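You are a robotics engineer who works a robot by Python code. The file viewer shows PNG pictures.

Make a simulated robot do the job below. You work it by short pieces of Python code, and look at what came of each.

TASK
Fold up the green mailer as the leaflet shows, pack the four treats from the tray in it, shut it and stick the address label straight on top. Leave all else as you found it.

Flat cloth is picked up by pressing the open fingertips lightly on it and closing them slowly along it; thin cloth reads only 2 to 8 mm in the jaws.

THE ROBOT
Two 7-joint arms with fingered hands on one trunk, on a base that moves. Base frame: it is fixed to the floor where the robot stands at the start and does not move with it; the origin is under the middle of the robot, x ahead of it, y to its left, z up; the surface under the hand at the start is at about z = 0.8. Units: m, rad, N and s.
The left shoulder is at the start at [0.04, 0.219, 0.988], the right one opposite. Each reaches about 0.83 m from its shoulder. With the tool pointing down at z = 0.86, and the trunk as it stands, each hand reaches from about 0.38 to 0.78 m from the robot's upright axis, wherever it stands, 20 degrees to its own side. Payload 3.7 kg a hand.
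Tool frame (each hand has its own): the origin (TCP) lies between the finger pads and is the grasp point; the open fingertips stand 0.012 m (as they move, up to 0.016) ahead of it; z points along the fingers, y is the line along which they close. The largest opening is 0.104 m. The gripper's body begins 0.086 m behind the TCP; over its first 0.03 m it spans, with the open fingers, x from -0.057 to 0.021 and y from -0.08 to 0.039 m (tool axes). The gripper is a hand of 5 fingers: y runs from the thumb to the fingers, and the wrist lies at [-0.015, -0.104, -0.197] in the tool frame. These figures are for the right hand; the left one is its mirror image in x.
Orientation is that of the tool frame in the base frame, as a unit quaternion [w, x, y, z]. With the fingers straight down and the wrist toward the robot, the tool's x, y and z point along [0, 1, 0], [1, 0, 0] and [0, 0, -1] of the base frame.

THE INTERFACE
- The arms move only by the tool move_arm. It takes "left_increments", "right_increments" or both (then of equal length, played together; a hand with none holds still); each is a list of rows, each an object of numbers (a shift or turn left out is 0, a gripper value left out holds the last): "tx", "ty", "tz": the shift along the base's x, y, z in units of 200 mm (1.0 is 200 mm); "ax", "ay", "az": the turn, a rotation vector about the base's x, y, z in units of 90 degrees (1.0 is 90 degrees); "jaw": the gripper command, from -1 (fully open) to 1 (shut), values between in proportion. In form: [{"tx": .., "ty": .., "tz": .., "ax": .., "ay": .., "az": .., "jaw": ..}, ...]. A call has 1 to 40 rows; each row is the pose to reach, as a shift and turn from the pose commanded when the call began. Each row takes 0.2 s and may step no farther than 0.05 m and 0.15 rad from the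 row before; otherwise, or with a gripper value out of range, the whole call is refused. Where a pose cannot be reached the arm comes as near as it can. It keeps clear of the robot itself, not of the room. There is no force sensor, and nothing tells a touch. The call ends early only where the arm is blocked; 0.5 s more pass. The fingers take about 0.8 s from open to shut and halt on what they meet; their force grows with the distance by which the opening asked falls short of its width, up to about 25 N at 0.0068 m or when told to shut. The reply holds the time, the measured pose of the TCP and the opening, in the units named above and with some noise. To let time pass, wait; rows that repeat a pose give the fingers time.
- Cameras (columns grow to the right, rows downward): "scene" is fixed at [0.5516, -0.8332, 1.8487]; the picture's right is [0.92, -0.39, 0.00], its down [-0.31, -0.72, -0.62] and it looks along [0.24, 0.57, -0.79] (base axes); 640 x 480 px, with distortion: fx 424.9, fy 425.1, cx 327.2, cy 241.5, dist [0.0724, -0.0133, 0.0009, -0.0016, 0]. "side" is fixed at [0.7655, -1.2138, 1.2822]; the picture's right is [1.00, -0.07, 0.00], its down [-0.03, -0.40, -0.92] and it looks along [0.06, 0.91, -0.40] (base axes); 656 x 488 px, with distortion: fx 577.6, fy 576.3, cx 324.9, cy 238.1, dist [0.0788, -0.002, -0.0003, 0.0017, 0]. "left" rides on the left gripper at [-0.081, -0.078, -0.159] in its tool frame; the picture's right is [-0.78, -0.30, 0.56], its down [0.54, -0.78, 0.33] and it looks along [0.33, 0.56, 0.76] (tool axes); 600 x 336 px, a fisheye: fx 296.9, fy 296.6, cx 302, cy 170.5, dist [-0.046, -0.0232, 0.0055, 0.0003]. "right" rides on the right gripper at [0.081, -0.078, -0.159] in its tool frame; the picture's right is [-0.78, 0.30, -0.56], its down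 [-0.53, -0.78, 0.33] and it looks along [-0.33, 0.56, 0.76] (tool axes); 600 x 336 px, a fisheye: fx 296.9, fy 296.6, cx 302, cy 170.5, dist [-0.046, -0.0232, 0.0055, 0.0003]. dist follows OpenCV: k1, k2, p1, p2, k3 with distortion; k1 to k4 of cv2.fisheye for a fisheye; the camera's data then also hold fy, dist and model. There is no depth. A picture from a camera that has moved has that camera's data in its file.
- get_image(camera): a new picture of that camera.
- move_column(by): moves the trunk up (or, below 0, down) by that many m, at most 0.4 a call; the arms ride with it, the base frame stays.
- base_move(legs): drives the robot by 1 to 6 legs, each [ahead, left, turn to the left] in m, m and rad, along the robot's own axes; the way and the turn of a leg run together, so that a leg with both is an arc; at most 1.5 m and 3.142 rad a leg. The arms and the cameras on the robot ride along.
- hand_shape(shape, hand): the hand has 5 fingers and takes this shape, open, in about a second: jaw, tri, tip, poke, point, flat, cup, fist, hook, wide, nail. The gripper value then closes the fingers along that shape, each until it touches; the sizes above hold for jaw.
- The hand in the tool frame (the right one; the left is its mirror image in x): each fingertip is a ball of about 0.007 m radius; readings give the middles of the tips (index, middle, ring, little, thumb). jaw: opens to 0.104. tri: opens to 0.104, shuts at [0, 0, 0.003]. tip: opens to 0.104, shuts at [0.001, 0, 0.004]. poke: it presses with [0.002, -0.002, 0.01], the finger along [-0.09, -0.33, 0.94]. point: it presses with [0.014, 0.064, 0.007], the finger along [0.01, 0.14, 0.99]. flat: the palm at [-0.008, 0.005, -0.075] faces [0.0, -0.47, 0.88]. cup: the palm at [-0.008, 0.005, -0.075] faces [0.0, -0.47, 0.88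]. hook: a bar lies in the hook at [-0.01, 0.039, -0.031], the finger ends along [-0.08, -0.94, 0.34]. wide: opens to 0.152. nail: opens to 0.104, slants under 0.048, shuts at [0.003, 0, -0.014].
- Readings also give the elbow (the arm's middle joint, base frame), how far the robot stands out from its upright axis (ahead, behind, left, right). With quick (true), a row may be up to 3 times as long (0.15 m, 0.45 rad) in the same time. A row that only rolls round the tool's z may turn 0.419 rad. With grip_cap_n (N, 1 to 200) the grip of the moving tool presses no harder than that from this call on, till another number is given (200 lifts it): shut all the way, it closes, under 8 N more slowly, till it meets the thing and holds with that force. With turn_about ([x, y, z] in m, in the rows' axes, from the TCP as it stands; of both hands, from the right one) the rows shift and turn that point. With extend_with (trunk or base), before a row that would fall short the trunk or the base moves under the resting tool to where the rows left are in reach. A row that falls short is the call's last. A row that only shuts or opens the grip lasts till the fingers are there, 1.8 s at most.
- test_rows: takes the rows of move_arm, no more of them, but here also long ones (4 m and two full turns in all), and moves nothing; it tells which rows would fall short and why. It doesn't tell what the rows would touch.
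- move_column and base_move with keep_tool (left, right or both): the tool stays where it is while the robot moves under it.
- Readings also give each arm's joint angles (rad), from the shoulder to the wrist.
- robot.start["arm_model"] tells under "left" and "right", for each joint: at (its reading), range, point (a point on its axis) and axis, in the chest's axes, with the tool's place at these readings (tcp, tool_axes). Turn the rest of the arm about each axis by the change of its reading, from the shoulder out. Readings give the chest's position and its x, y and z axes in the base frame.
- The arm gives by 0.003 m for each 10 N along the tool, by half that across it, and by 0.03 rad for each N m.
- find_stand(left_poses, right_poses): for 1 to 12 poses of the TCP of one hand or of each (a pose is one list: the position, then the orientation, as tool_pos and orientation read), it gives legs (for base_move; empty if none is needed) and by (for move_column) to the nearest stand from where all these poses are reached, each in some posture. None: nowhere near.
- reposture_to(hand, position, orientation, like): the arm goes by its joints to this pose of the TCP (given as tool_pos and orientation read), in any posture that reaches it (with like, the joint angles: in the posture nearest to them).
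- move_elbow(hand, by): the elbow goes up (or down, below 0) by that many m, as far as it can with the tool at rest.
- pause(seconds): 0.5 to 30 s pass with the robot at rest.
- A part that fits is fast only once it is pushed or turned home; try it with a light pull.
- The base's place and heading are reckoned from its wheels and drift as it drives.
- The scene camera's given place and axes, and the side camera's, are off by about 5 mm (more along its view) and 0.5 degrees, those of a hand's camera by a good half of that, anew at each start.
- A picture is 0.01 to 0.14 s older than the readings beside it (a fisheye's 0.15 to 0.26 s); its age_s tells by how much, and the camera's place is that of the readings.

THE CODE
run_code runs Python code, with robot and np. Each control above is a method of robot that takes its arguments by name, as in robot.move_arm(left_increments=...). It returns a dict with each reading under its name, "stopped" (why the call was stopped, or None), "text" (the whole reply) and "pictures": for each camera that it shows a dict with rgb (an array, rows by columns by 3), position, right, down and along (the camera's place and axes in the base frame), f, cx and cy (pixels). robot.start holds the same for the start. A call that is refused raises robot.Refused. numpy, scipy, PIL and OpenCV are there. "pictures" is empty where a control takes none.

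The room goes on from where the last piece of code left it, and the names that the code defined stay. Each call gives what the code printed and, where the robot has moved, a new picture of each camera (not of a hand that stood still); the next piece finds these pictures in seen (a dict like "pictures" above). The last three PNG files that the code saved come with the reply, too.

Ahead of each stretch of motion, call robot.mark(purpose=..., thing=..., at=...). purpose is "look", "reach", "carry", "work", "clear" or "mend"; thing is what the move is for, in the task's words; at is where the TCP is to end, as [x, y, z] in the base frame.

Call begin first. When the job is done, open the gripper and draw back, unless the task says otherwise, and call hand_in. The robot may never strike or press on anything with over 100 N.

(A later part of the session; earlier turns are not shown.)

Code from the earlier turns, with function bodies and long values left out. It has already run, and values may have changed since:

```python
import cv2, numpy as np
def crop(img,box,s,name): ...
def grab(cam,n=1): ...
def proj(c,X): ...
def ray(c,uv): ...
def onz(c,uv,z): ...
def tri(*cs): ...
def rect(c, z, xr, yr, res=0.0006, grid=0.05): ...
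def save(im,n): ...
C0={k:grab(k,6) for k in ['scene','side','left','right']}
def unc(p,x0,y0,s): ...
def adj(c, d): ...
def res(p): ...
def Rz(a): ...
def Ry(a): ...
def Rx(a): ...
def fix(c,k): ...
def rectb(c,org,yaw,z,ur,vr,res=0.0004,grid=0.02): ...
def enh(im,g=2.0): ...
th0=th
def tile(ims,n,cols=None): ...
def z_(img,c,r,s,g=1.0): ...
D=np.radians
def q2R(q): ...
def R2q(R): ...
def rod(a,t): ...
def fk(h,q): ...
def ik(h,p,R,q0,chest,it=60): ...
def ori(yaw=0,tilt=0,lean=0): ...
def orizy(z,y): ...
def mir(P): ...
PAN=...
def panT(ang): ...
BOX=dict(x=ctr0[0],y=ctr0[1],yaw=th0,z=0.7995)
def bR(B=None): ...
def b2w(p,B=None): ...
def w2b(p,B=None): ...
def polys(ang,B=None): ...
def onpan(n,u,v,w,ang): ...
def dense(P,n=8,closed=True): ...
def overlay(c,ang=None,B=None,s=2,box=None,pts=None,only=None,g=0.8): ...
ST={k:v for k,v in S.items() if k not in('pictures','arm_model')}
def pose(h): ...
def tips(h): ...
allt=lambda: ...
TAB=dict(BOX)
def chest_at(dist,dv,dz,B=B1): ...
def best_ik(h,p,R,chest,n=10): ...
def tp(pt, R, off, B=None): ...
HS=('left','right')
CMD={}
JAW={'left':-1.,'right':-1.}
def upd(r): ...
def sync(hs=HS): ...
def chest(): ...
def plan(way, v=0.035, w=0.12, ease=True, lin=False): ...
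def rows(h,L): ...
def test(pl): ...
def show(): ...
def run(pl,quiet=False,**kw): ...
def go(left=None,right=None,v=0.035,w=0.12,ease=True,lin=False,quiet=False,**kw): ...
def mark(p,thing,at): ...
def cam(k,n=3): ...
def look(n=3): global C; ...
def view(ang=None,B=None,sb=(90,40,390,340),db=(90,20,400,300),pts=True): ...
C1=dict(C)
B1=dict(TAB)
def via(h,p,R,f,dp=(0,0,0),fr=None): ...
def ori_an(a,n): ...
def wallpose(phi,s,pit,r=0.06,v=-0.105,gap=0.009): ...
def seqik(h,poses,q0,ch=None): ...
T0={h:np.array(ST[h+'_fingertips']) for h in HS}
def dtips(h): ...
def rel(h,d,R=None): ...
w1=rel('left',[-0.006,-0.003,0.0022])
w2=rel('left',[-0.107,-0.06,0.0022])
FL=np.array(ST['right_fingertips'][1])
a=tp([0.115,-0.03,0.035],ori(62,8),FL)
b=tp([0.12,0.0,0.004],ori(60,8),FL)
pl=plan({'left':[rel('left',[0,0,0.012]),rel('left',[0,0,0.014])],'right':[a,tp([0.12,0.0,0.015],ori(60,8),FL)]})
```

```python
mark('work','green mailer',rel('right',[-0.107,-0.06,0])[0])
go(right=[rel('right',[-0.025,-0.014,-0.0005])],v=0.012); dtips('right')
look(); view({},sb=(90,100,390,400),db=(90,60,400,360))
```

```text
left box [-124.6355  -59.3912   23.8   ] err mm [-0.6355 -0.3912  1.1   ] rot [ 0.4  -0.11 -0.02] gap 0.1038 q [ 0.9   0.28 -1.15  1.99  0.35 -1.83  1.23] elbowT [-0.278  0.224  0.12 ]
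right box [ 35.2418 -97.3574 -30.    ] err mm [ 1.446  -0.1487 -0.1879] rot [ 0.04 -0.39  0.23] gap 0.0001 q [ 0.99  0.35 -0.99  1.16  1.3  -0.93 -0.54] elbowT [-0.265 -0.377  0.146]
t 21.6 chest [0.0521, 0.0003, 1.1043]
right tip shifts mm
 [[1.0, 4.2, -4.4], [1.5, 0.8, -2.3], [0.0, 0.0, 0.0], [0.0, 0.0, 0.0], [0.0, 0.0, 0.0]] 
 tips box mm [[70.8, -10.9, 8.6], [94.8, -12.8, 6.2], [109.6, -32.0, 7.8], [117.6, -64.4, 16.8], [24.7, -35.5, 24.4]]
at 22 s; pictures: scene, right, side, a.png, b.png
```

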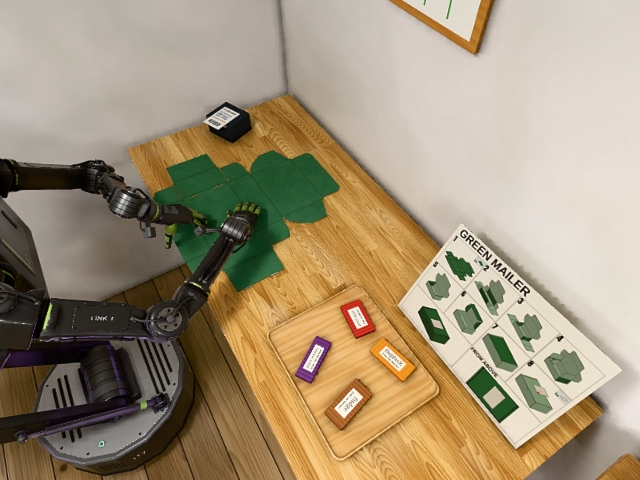

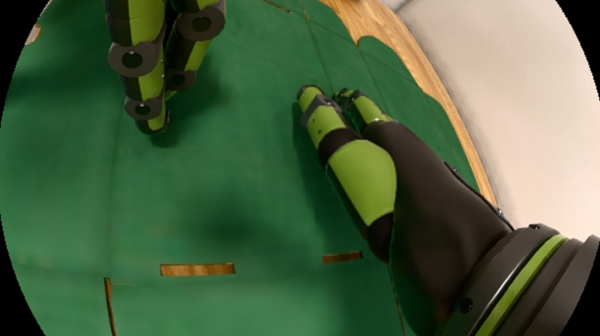

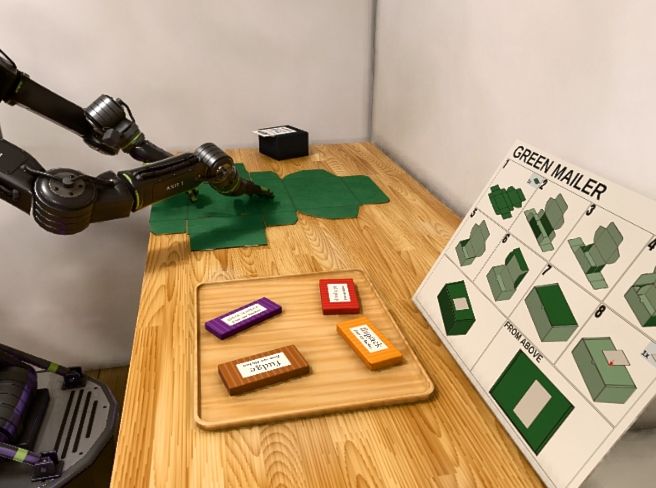

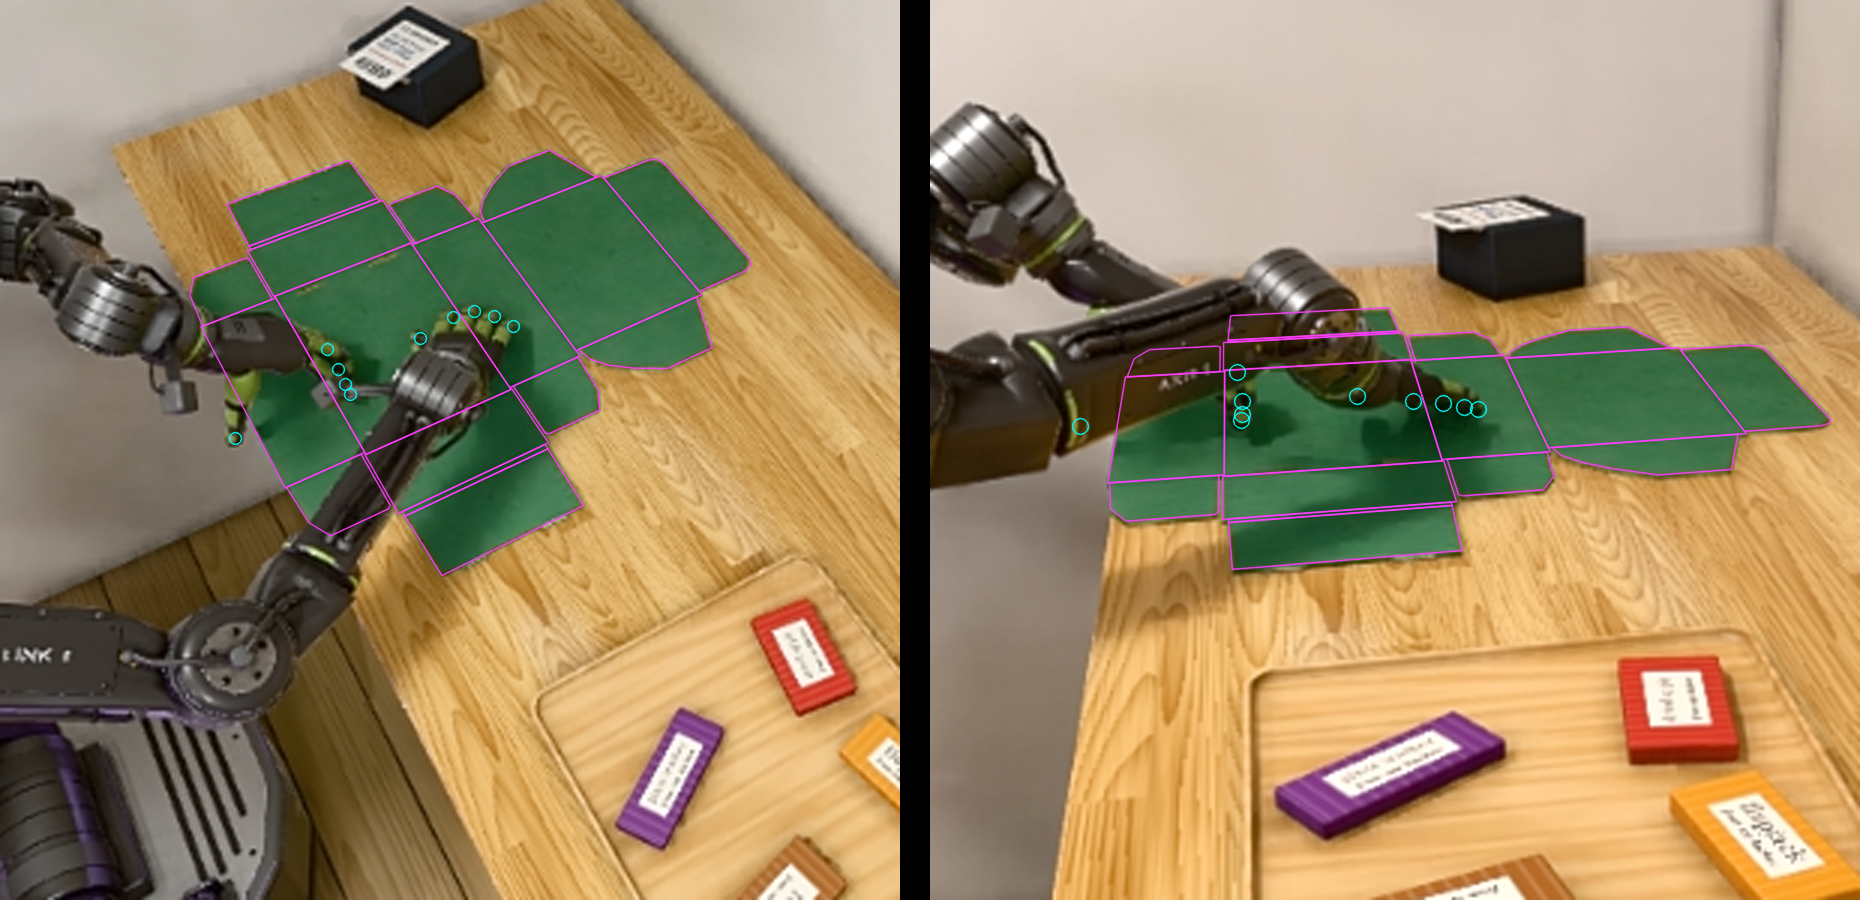

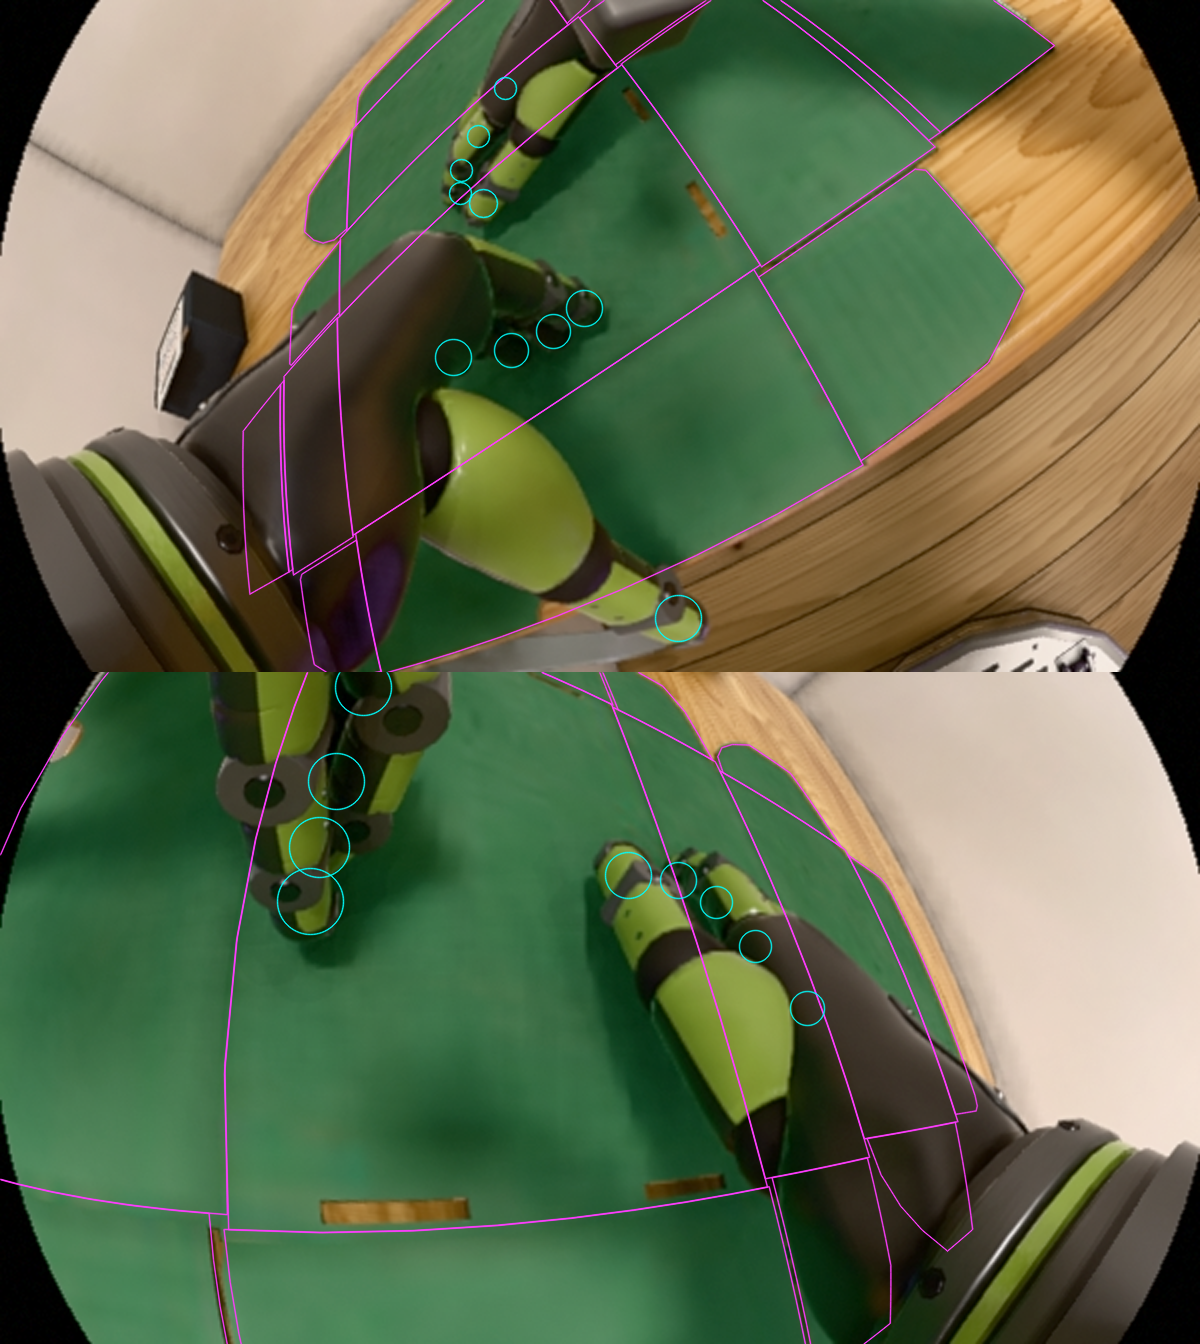

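```python
from scipy.optimize import minimize
def masks(c):
    hsv=cv2.cvtColor(cv2.GaussianBlur(c['rgb'],(0,0),0.6),cv2.COLOR_RGB2HSV).astype(float); H,Sa,V=hsv[...,0]*2,hsv[...,1],hsv[...,2]
    g=(H>95)&(H<175)&(Sa>70)&(V>22)
    bg=((H>15)&(H<48)&(Sa>75)&(V>70))|((Sa<75)&(V>125))
    edge=cv2.dilate(g.astype(np.uint8),np.ones((3,3)))&cv2.dilate(bg.astype(np.uint8),np.ones((5,5)))
    f=c['rgb'].astype(float); soft=np.clip((f[...,1]-f[...,0])/(f[...,1]+10)*1.6+0.42,0,1)
    G=np.where(g,1.,0.); G=np.where((edge>0)&~g&~bg,soft,G)
    W=(g|bg|(edge>0)).astype(np.float32)
    return G.astype(np.float32),W
def render(c,PP,sh,ss=2):
    im=np.zeros((sh[0]*ss,sh[1]*ss),np.uint8)
    for Pq in PP:
        uv=proj(c,Pq)
        if abs(uv).max()>5000:
            uv=uv[abs(uv).max(1)<5000]
            if len(uv)<3: continue
        cv2.fillPoly(im,[np.round(((uv+0.5)*ss-0.5)*16).astype(np.int32)],255,cv2.LINE_8,4)
    return cv2.resize(im,(sh[1],sh[0]),interpolation=cv2.INTER_AREA).astype(np.float32)/255
def fit(ang,free,cams=('scene','side','left','right'),B=None,steps=(4,2,1,0.5,0.25),tie={}):
    B=dict(B or BOX); ang=dict(ang); M={k:masks(C[k]) for k in cams}
    wt={'scene':4.,'side':3.,'left':0.7,'right':0.7}
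    def st(x):
        b=dict(B);a=dict(ang);du=np.zeros(3)
        for n,d in zip(free,x):
            if n in 'uvw' and len(n)==1: du['uvw'.index(n)]=d*1e-3
            elif n in('yaw','pitch','roll'): b[n]=B.get(n,0)+D(d)*0.3
            else: a[n]=ang.get(n,0)+d
        for n,m in tie.items(): a[n]=a[m]
        b['x'],b['y'],b['z']=np.array([B['x'],B['y'],B['z']])+Rz(B['yaw'])@du
        return a,b
    def cost(x):
        a,b=st(x); PP=[dense(p,4) for p in polys(a,b).values()]
        return sum(wt[k]*(abs(render(C[k],PP,M[k][0].shape)-M[k][0])*M[k][1]).sum() for k in cams)
    x=np.zeros(len(free)); c0=cost(x); cb=c0
    for s in steps:
        for it in range(12):
            imp=False
            for i in range(len(x)):
                for sg in(1,-1):
                    mv=False
                    while True:
                        y=x.copy();y[i]+=sg*s;cy=cost(y)
                        if cy<cb-1e-6: x,cb,imp,mv=y,cy,True,True
                        else: break
                    if mv: break
            if not imp: break
    a,b=st(x); print('cost %.0f->%.0f'%(c0,cb),{n:round(a[n],1) for n in free if n in a},'T mm',(w2b([b['x'],b['y'],b['z']],TAB)*1000).round(1),'yaw %.2f pitch %.1f roll %.1f'%tuple(np.degrees([b['yaw']-TAB['yaw'],b.get('pitch',0),b.get('roll',0)])))
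    return a,b
import time;t=time.time()
for cs in (('scene','side'),('left',),('right',)): fit({},['u','v','yaw'],cs,steps=(1,0.5,0.25))
print(time.time()-t)
im1=rectb(C['left'],[TAB['x'],TAB['y']],th0,0.8,(-0.19,-0.13),(-0.22,0.04),res=0.0002,grid=0.01)
im2=rectb(C1['right'],[TAB['x'],TAB['y']],th0,0.8,(-0.19,-0.13),(-0.22,0.04),res=0.0002,grid=0.01)
im3=rectb(fix(C0['left'],'left'),[TAB['x'],TAB['y']],th0,0.8,(-0.19,-0.13),(-0.22,0.04),res=0.0002,grid=0.01)
tile([im1,im2,im3],'a.png',1)
```

```text
cost 34958->34830 {} T mm [-0.8 -2.   0. ] yaw 0.30 pitch 0.0 roll 0.0
cost 766->738 {} T mm [-0.  -0.5  0. ] yaw -0.08 pitch 0.0 roll 0.0
cost 1547->1442 {} T mm [-1.   0.5  0. ] yaw 0.00 pitch 0.0 roll 0.0
1.6316063404083252
at 22 s; pictures: a.png
```

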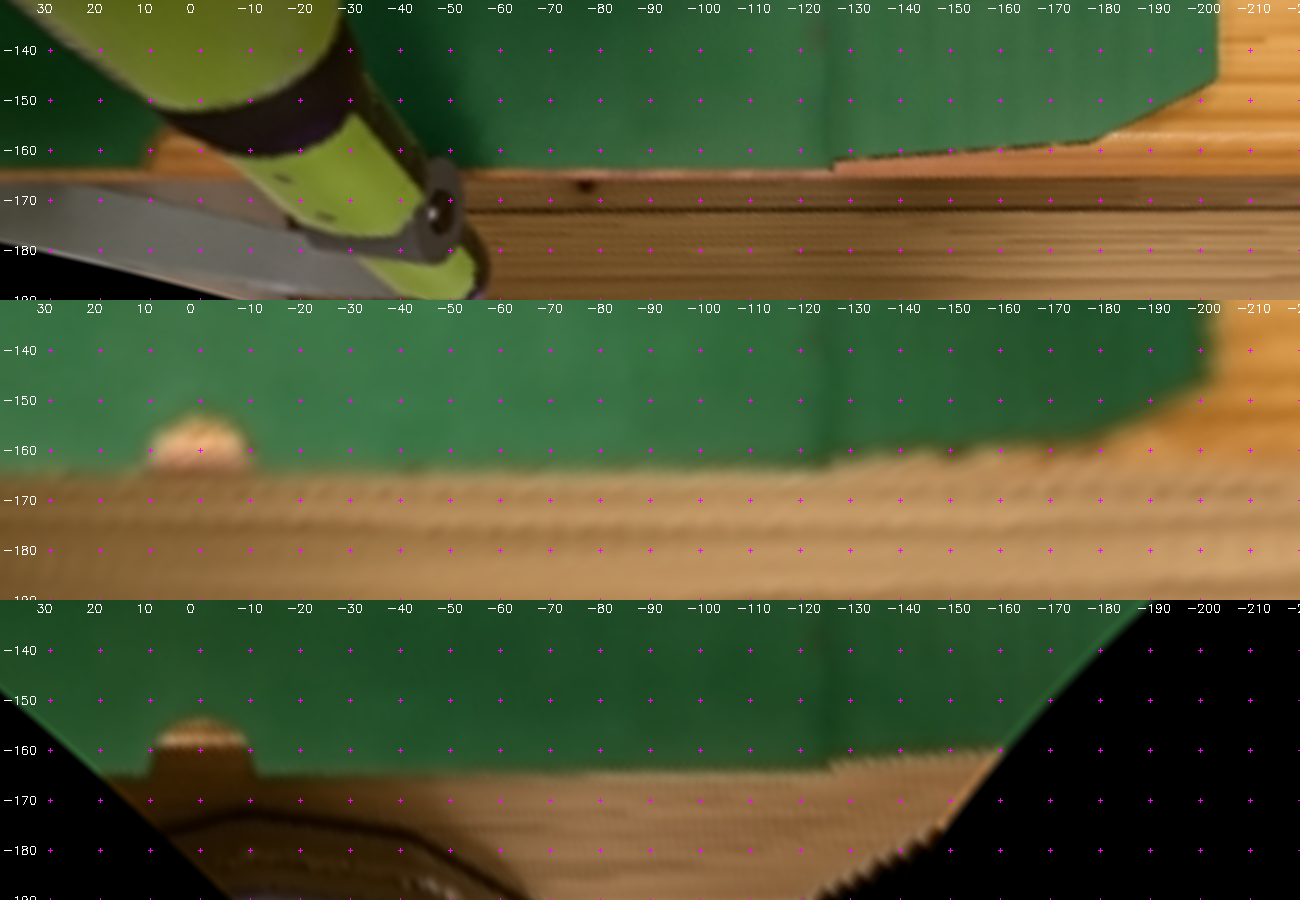

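```python
MCP=np.array([[0.008,0.026,-0.072],[-0.011,0.032,-0.073],[-0.028,0.028,-0.075],[-0.044,0.017,-0.079]]); FLEN=[0.085,0.092,0.087,0.074]
JO=np.array([[0.006,0.059,0.003],[-0.011,0.059,0.004],[-0.028,0.06,0],[-0.043,0.057,-0.019],[0,-0.06,0.002]])
JS=np.array([[0.006,0.007,0.004],[-0.011,0.007,0.004],[-0.027,0.008,0],[-0.042,0.01,-0.012],[0,-0.008,0.003]])
FT=np.array([[0.011,0.0957,-0.0226],[-0.0114,0.1063,-0.0187],[-0.0323,0.0981,-0.0238],[-0.0554,0.0754,-0.0361],[0.0396,0.0558,-0.0471]])
def jawtips(j): return JO+(JS-JO)*(j+1)/2
def mx(h,P): return np.array(P,float)*([-1,1,1] if h=='left' else 1)
def spheres(h,T):
    # T: fingertips in right-hand convention
    o=[];nm=[]
    def cap(a,b,r0,r1,n,name):
        for t in np.linspace(0,1,n): o.append(np.r_[np.array(a)*(1-t)+np.array(b)*t,r0*(1-t)+r1*t]); nm.append(name)
    for i in range(4):
        a,b=MCP[i],T[i]; d=np.linalg.norm(b-a); hh=np.sqrt(max((FLEN[i]/2)**2-(d/2)**2,0))*0.8; e=(b-a)/d; n=np.array([0,e[2],-e[1]])
        m1=a+(b-a)*0.47+n*hh; m2=a+(b-a)*0.78+n*hh*0.65
        cap(a,m1,.010,.009,5,'f%d'%i); cap(m1,m2,.009,.008,4,'f%d'%i); cap(m2,b,.008,.0075,3,'f%d'%i)
        cap([-0.015+(a[0]+0.015)*0.75,-0.052,-0.116],a+[0,-0.006,-0.005],.017,.014,7,'palm')
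    a=np.array([0.008,-0.038,-0.092]); b=T[4]; m=a+(b-a)*0.45
    cap(a,m,.016,.012,5,'th'); cap(m,b,.010,.0078,8,'th')
    cap([-0.015,-0.104,-0.197],[-0.015,-0.068,-0.149],.052,.036,4,'wrist')
    cap([0.086,-0.086,-0.17],[0.02,-0.085,-0.17],.026,.012,4,'cam')
    o=np.array(o); o[:,:3]=mx(h,o[:,:3]); return o,nm
def tipsR(h,j=None):
    if j is not None and ST[h+'_shape']=='jaw': return jawtips(j)
    return mx(h,ST[h+'_fingertips'])
def wsph(h,p,R,T=None):
    o,nm=spheres(h,tipsR(h) if T is None else T); return o[:,:3]@R.T+p,o[:,3],nm
def dpan(X,n,ang,B=None):
    R,t=panT(ang)[n]; Q=(w2b(X,B)-t)@R; Pg=np.array(PAN[n][3])*1e-3
    A=Pg;E=np.roll(Pg,-1,0)-Pg; d=Q[:,None,:2]-A; tt=np.clip((d*E).sum(-1)/(E*E).sum(-1),0,1)
    de=np.linalg.norm(d-tt[...,None]*E,axis=-1).min(1); cr=E[:,0]*d[...,1]-E[:,1]*d[...,0]
    ins=(cr>=0).all(1)|(cr<=0).all(1); return np.hypot(np.where(ins,0,de),Q[:,2])-0.0013
def clear(h,p,R,ang,B=None,T=None,thr=0.008):
    X,r,nm=wsph(h,p,R,T); out=[]
    for n in PAN:
        d=dpan(X,n,ang,B)-r; i=d.argmin()
        if d[i]<thr: out.append('%s-%s %.0f'%(n,nm[i],d[i]*1000))
    Q=w2b(X,TAB); d=np.hypot(np.maximum(-0.1585-Q[:,0],0),np.maximum(np.maximum(X[:,2]-0.8,0.765-X[:,2]),0))-r; i=d.argmin()
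    if d[i]<thr: out.append('table-%s %.0f'%(nm[i],d[i]*1000))
    return out
def hh(a,b,Ta=None,Tb=None):
    X,r,n=wsph('left',a[0],a[1],Ta);Y,s,m=wsph('right',b[0],b[1],Tb); d=np.linalg.norm(X[:,None]-Y,axis=-1)-r[:,None]-s; i,j=np.unravel_index(d.argmin(),d.shape); return '%s/%s %.0f'%(n[i],m[j],d[i,j]*1000)
def check(pl,ang,B=None,step=1,thr=0.008):
    N=len(list(pl.values())[0]); q={h:np.array(ST[h+'_joint angles']) for h in pl}
    for i in range(N):
        ps={h:(pl[h][i] if h in pl else CMD[h]+(JAW[h],)) for h in HS}; s=''
        for h in pl:
            q[h],e,Ps=ik(h,ps[h][0],ps[h][1],q[h],chest(),30)
            s+=' %s:%s%s'%(h[0],clear(h,ps[h][0],ps[h][1],ang(i/(N-1)) if callable(ang) else ang,B,tipsR(h,ps[h][2]),thr),' IK%.3f'%e if e>0.002 else '')
        if i%step==0 or i==N-1: print(i,hh(ps['left'],ps['right'],tipsR('left',ps['left'][2]),tipsR('right',ps['right'][2])),s)
FL=FT[1].copy()
RF=ori(22,15)
wl=[tp([-0.105,0.0,0.035],ori(-3),[0,0,0]),tp([-0.03,0.05,0.04],ori(-5),[0,0,0]),tp([0.042,0.045,0.025],ori(0),[0,0,0]),tp([0.042,0.045,0.018],ori(0),[0,0,0])]
wr=[tp([0.06,-0.07,0.035],ori(60,8),FL),tp([-0.06,-0.13,0.05],ori(50,10),FL),tp([-0.17,-0.085,0.04],ori(28,14),FL),tp([-0.185,-0.05,-0.008],RF,FL)]
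pl=plan({'left':wl,'right':wr}); check(pl,{}); test(pl)
im=overlay(C['scene'],s=4,box=(90,150,310,330))
for h in HS:
    X,r,nm=wsph(h,*pose(h))
    for x,rr in zip(X,r):
        a=(proj(C['scene'],x)-[90,150]+.5)*4; cv2.circle(im,tuple(a.astype(int).tolist()),int(rr*425*4/((x-C['scene']['position'])@C['scene']['along'])),(0,255,255),1)
save(im,'a.png')
```

```text
0 f1/th 61  l:[] r:['B-f1 7']
1 f0/th 64  l:[] r:[]
2 f0/th 82  l:[] r:[]
3 f0/f0 93  l:[] r:[]
4 f0/f0 119  l:[] r:[]
5 cam/th 144  l:[] r:[]
6 cam/th 146  l:[] r:[]
7 cam/f0 144  l:[] r:[]
8 cam/f1 146  l:[] r:[]
9 cam/f1 154  l:[] r:[] IK0.019
10 cam/f1 166  l:[] r:[] IK0.039
11 cam/f1 176  l:[] r:[] IK0.026
12 th/f1 180  l:['B-f1 7'] r:[]
13 th/f1 178  l:['base-th 7', 'B-f1 5'] r:[]
TEST 14 rows: right hand would fall short: row 10, 11, 12 (row 10: joint 4 at its end (1 is at the shoulder); short by 0.004 m and 0.0 rad; another posture of the arm reaches the last pose; with extend_with the robot looks for a place from which the rows are in reach)
left fingertips at the last pose, as now bent (base frame): [[0.694, 0.198, 0.819], [0.692, 0.215, 0.818], [0.691, 0.232, 0.822], [0.686, 0.247, 0.841], [0.576, 0.187, 0.819]]
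right fingertips at the last pose, as now bent (base frame): [[0.405, 0.085, 0.798], [0.425, 0.072, 0.796], [0.428, 0.048, 0.797], [0.418, 0.015, 0.803], [0.352, 0.086,
at 22 s; pictures: scene, side, a.png
```

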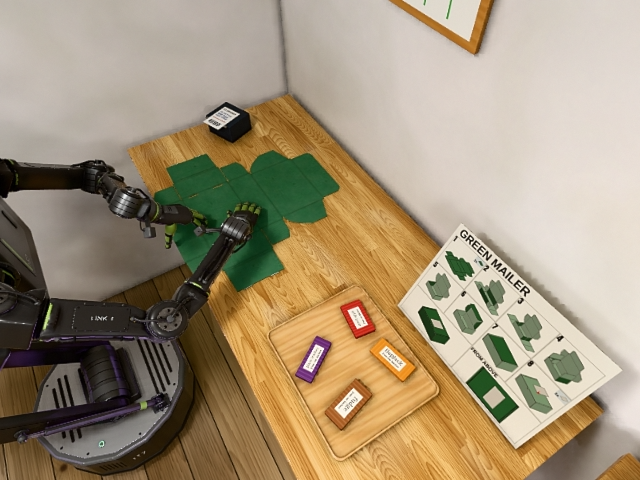

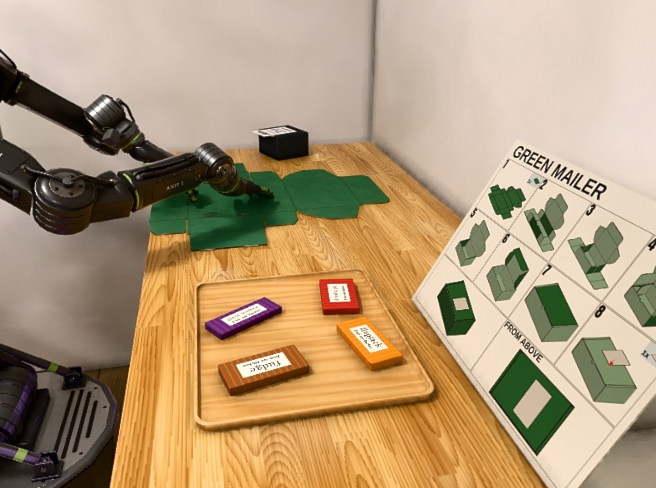

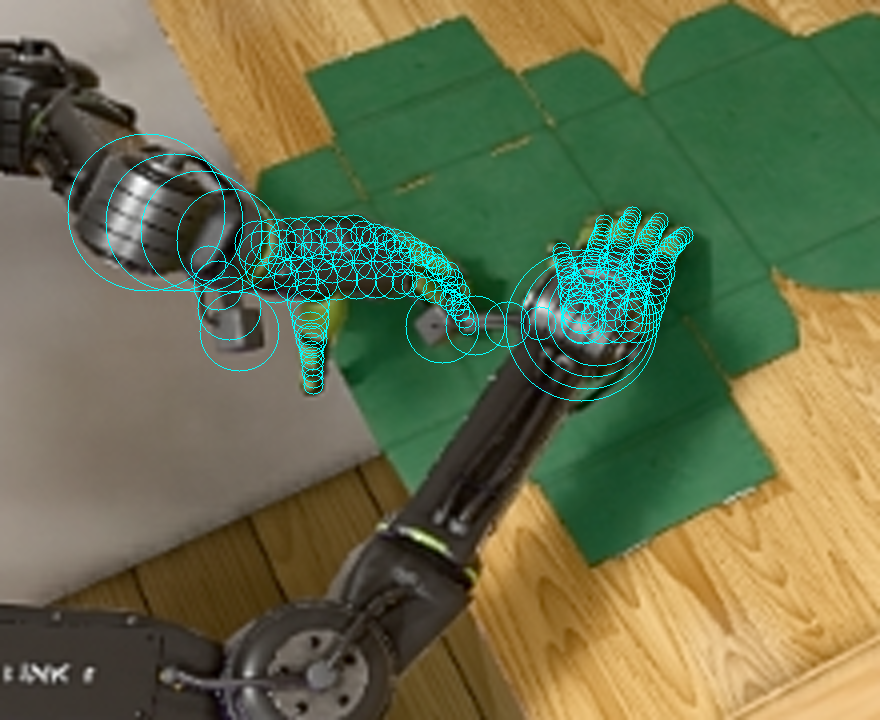

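```python
RF=ori(20,20); vF=-0.012
wl=[tp([-0.105,0.01,0.035],ori(-3),[0,0,0]),tp([-0.02,0.07,0.04],ori(-5),[0,0,0]),tp([0.042,0.07,0.025],ori(0),[0,0,0]),tp([0.042,0.07,0.018],ori(0),[0,0,0])]
wr=[tp([0.06,-0.06,0.035],ori(58,10),FL),tp([-0.06,-0.08,0.04],ori(42,16),FL),tp([-0.168,-0.03,0.028],ori(24,20),FL),tp([-0.183,vF,-0.012],RF,FL)]
pl=plan({'left':wl,'right':wr}); check(pl,{},step=2)
def arcF(phi,r=0.066,g=0.009,v=vF): return [-0.081-r*np.cos(D(phi))-g*np.sin(D(phi)),v,r*np.sin(D(phi))-g*np.cos(D(phi))]
seqik('right',[('pre',wr[-1])]+[('a%d'%a,tp(arcF(a),RF,FL)) for a in(20,45,70,90,120)],ST['right_joint angles'])
r=robot.test_rows(right_increments=rows('right',pl['right'])); print(r['text'][:300])
```

```text
0 f1/th 62  l:[] r:['B-f1 8']
2 f0/th 75  l:[] r:[]
4 f0/f0 99  l:[] r:[]
6 th/f0 129  l:[] r:[]
8 th/f1 144  l:[] r:[]
10 th/f1 165  l:[] r:[]
12 th/f1 171  l:['base-th 7', 'B-f1 5'] r:[]
pre      [ 0.01  0.32 -1.18  2.24 -0.62 -1.28  0.86] err 0.000 elb [-0.52 -0.37 -0.  ] wr [-0.43 -0.1   0.08]
a20      [ 0.11  0.28 -1.1   2.25 -0.48 -1.33  0.78] err 0.000 elb [-0.49 -0.36 -0.  ] wr [-0.39 -0.1   0.11]
a45      [ 0.16  0.25 -1.07  2.29 -0.41 -1.41  0.72] err 0.000 elb [-0.47 -0.35 -0.  ] wr [-0.38 -0.1   0.14]
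a70      [ 0.23  0.21 -1.02  2.28 -0.33 -1.45  0.68] err 0.000 elb [-0.45 -0.34 -0.  ] wr [-0.35 -0.1   0.15]
a90      [ 0.28  0.2  -0.97  2.25 -0.26 -1.45  0.66] err 0.000 elb [-0.43 -0.33  0.  ] wr [-0.33 -0.1   0.16]
a120     [ 0.34  0.2  -0.92  2.15 -0.19 -1.38  0.65] err 0.000 elb [-0.41 -0.33  0.01] wr [-0.3  -0.1   0.16]
every row is in reach
right fingertips at the last pose, as now bent (base frame): [[0.401, 0.124, 0.793], [0.421, 0.11, 0.792], [0.424, 0.086, 0.792], [0.412, 0.053, 0.796], [0.348, 0.127, 0.799]]
at 22 s; pictures: scene, side
```

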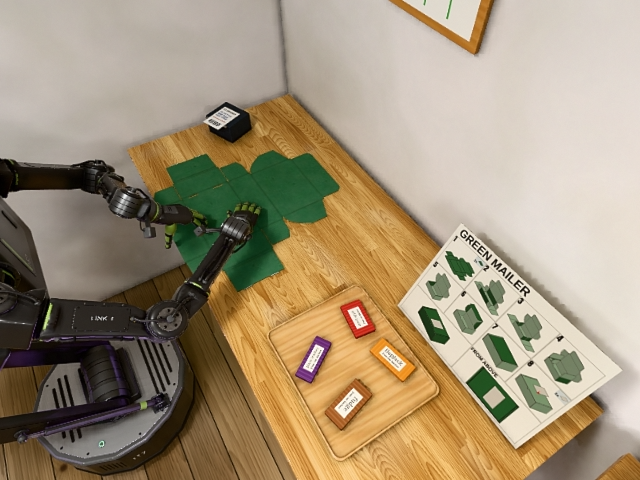

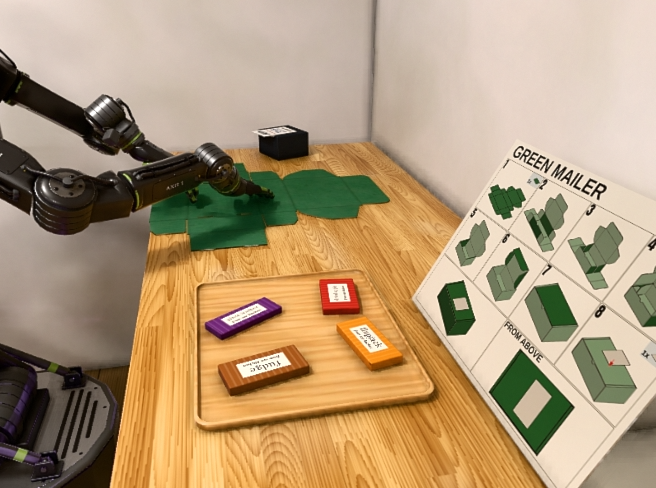

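```python
vF=-0.022
wr[-2]=tp([-0.168,-0.035,0.028],ori(24,20),FL); wr[-1]=tp([-0.183,vF,-0.012],RF,FL)
mark('reach','front wall of the green mailer',tp([-0.168,vF,-0.014],RF,FL)[0])
go(left=wl,right=wr,quiet=True)
go(left=[tp([0.042,0.07,0.009],ori(0),[0,0,0])],right=[tp([-0.171,vF,-0.014],RF,FL)],v=0.007); dtips('right'); dtips('left')
look(); view({},sb=(90,100,390,400),db=(90,60,400,360))
```

```text
left box [40.242  69.2885 11.9   ] err mm [-1.758  -0.7115  2.9   ] rot [ 0.22 -0.26  0.07] gap 0.1038 q [ 0.99  0.46 -0.99  1.49  0.55 -1.33  0.82] elbowT [-0.277  0.28   0.155]
right box [-262.4851  -43.4646  -67.2   ] err mm [ 0.2691 -0.2004  0.729 ] rot [0.21 0.1  0.11] gap 0.0001 q [-0.    0.35 -1.12  2.24 -0.57 -1.22  0.84] elbowT [-0.518 -0.377  0.002]
t 26.9 chest [0.0508, 0.0008, 1.1072]
right tip shifts mm
 [[1.0, 2.8, -3.7], [1.1, -1.0, -0.1], [0.0, 0.0, 0.0], [0.0, 0.0, 0.0], [0.0, 0.0, 0.0]] 
 tips box mm [[-189.7, -4.4, -11.6], [-172.0, -21.5, -13.6], [-172.4, -45.1, -11.5], [-188.4, -75.6, -7.7], [-241.9, 6.0, -3.7]]
left tip shifts mm
 [[0.0, 0.0, 0.0], [-0.3, -0.2, 0.9], [0.0, 0.0, 0.0], [0.0, 0.0, 0.0], [-0.8, -1.5, -0.8]] 
 tips box mm [[98.3, 63.4, 9.0], [99.1, 79.9, 7.8], [99.7, 97.6, 13.0], [97.8, 112.1, 31.9], [-19.7, 68.8, 9.9]]
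at 27 s; pictures: scene, right, left, side, a.png, b.png
```

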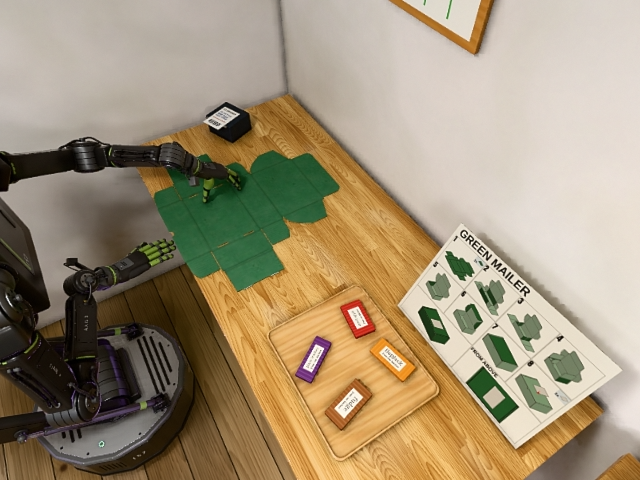

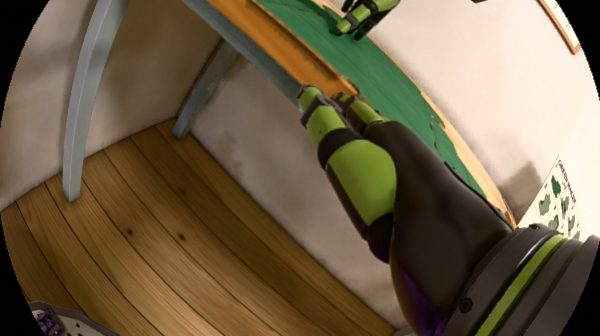

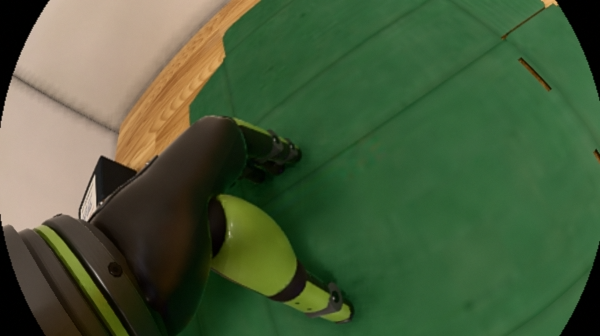

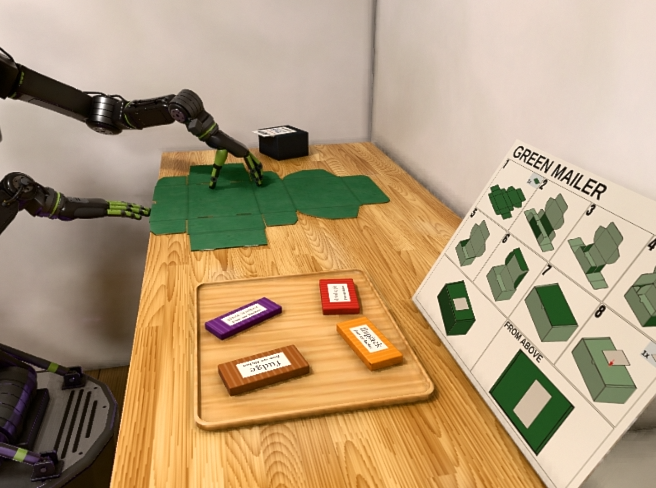

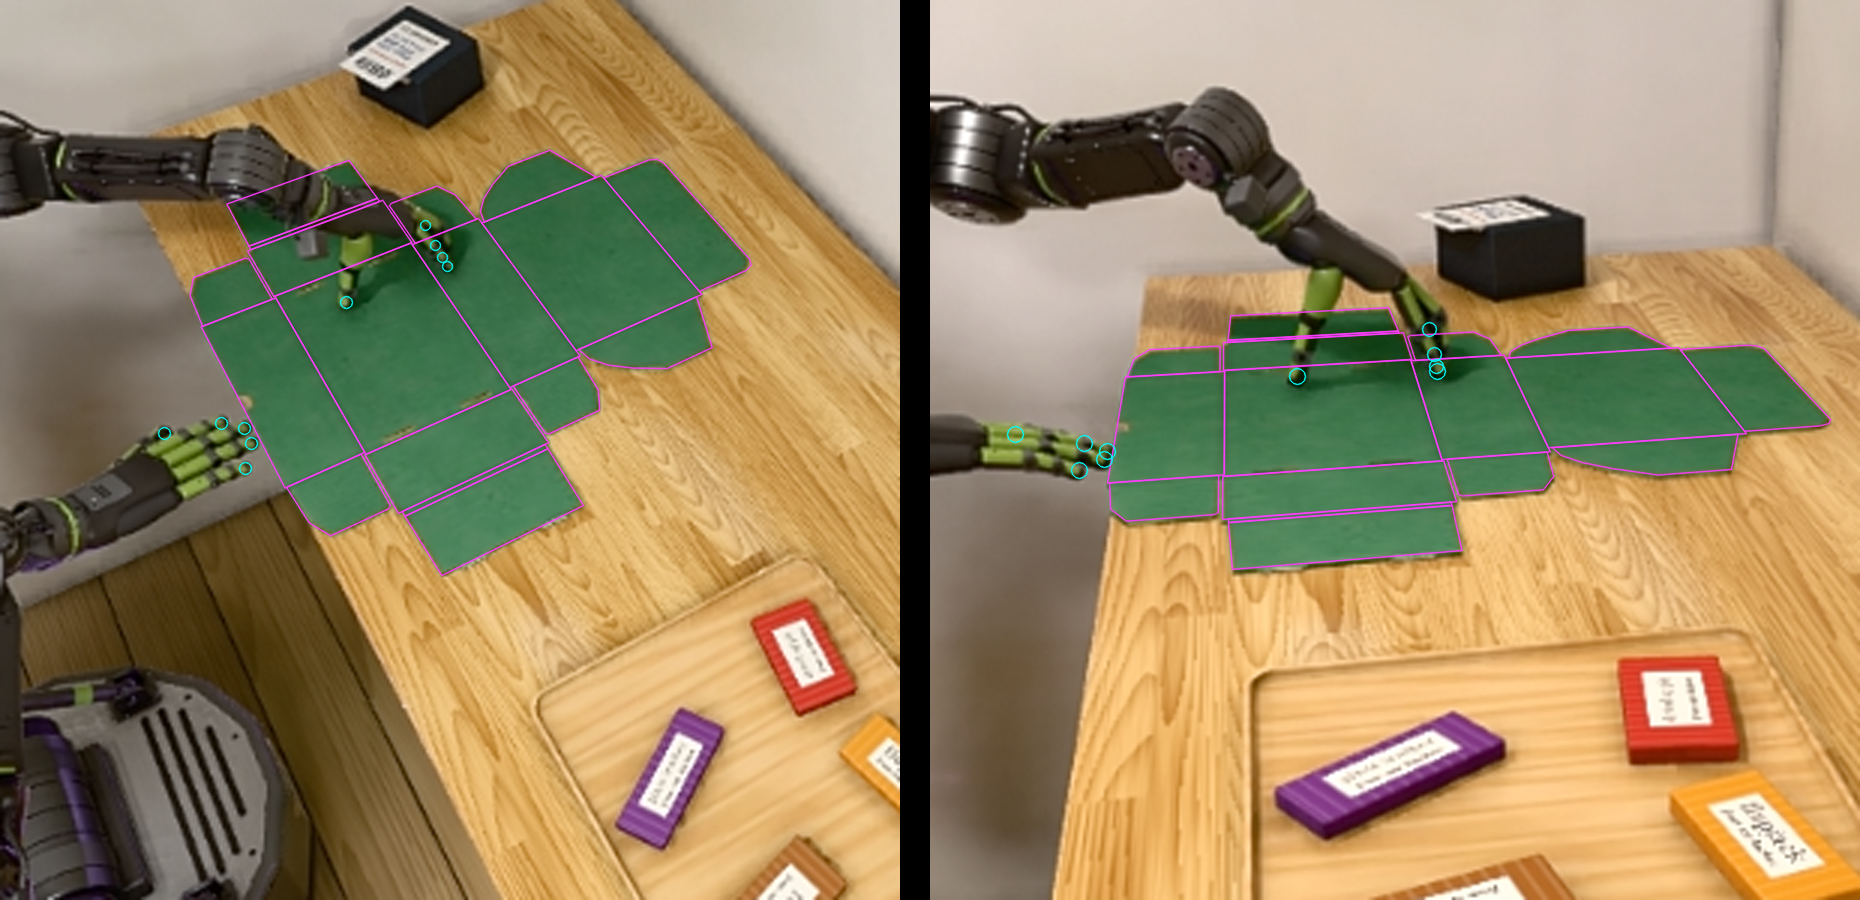

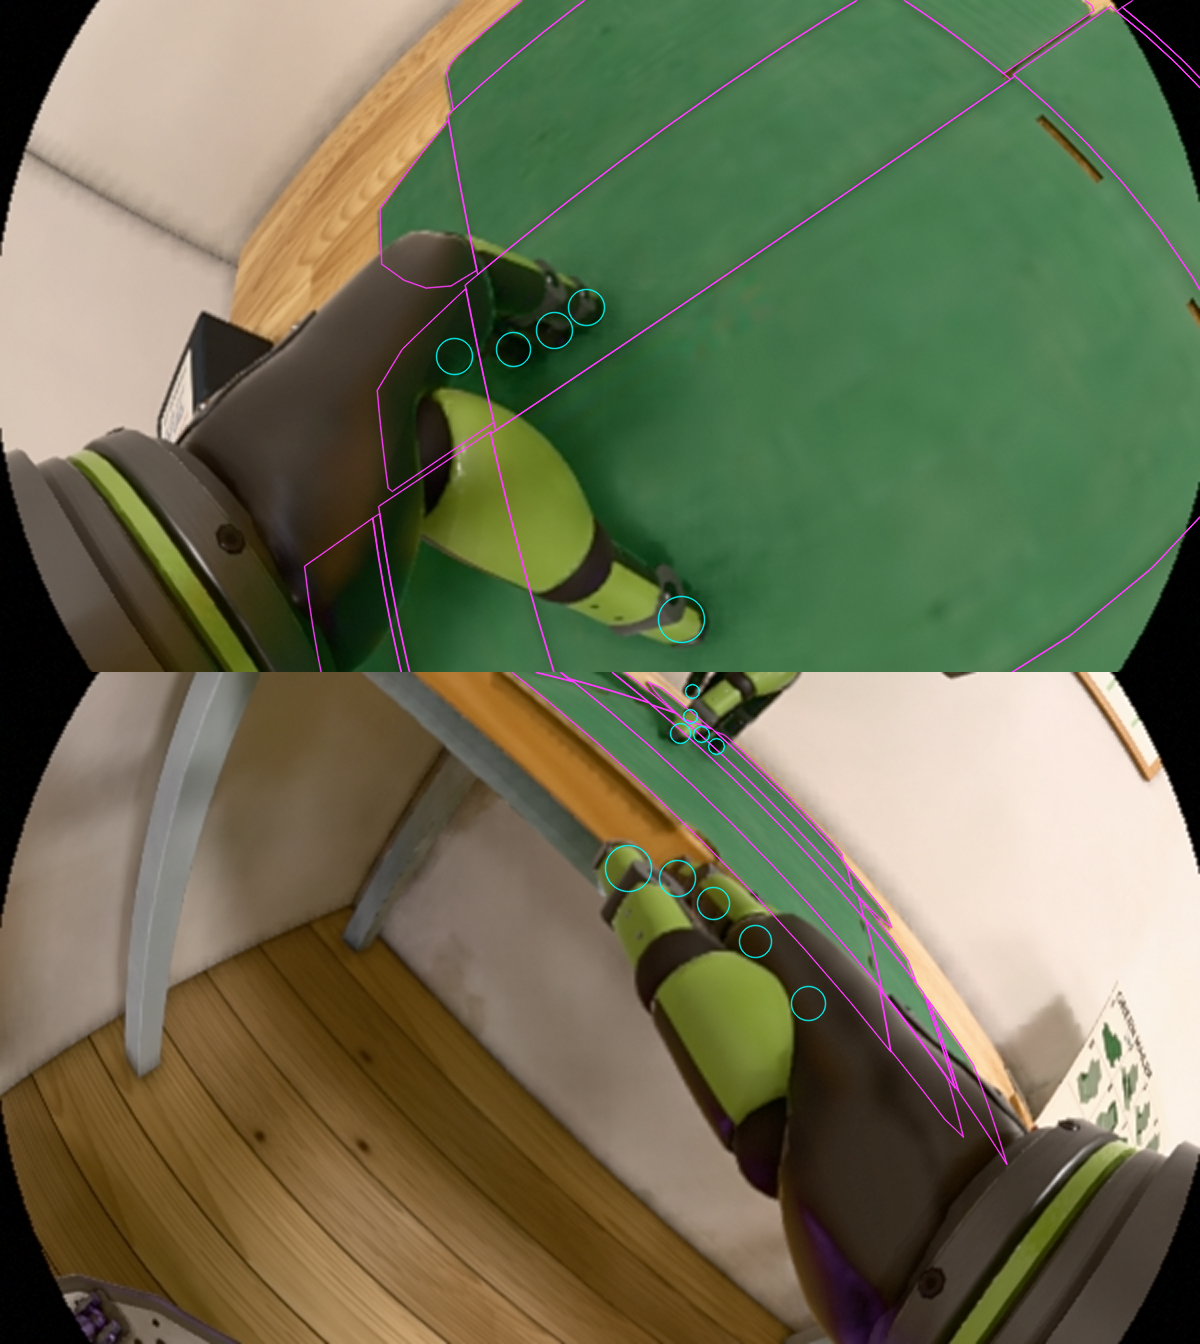

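```python
T0={h:np.array(ST[h+'_fingertips']) for h in HS}
mark('work','front wall of the green mailer',tp(arcF(105,v=vF),RF,FL)[0])
w=[[-0.1648,vF,-0.013],[-0.1648,vF,-0.002],[-0.1625,vF,0.005],[-0.156,vF,0.011],arcF(24,v=vF),arcF(35,v=vF)]
go(right=[tp(x,RF,FL) for x in w],v=0.007); dtips('right')
look(); a,b=fit({'F':35},['F','eFL','eFR']); view(a,sb=(90,100,390,400),db=(90,60,400,360))
```

```text
left box [41.4816 68.0954 14.    ] err mm [-0.5184 -1.9046  5.    ] rot [-0.21  0.42 -0.02] gap 0.0966 q [ 1.    0.46 -0.98  1.48  0.57 -1.34  0.81] elbowT [-0.274  0.279  0.158]
right box [-231.3727  -43.5928  -25.6   ] err mm [ 0.6078 -0.3286 -2.1547] rot [ 0.17  0.04 -0.16] gap 0.0001 q [ 0.11  0.29 -1.06  2.31 -0.43 -1.36  0.74] elbowT [-0.482 -0.358 -0.001]
t 29.4 chest [0.0508, 0.001, 1.1066]
right tip shifts mm
 [[0.0, 0.0, 0.0], [-0.9, -4.1, 6.2], [-0.6, -3.8, 1.3], [0.0, 0.0, 0.0], [0.0, 0.0, 0.0]] 
 tips box mm [[-158.4, -4.8, 30.1], [-142.1, -23.5, 20.9], [-144.1, -47.2, 27.7], [-157.5, -76.0, 34.0], [-210.6, 5.8, 37.9]]
cost 42462->42000 {'F': np.float64(33.0), 'eFL': np.float64(-3.5), 'eFR': np.float64(6.8)} T mm [0. 0. 0.] yaw 0.00 pitch 0.0 roll 0.0
at 30 s; pictures: scene, right, left, side, a.png, b.png
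```

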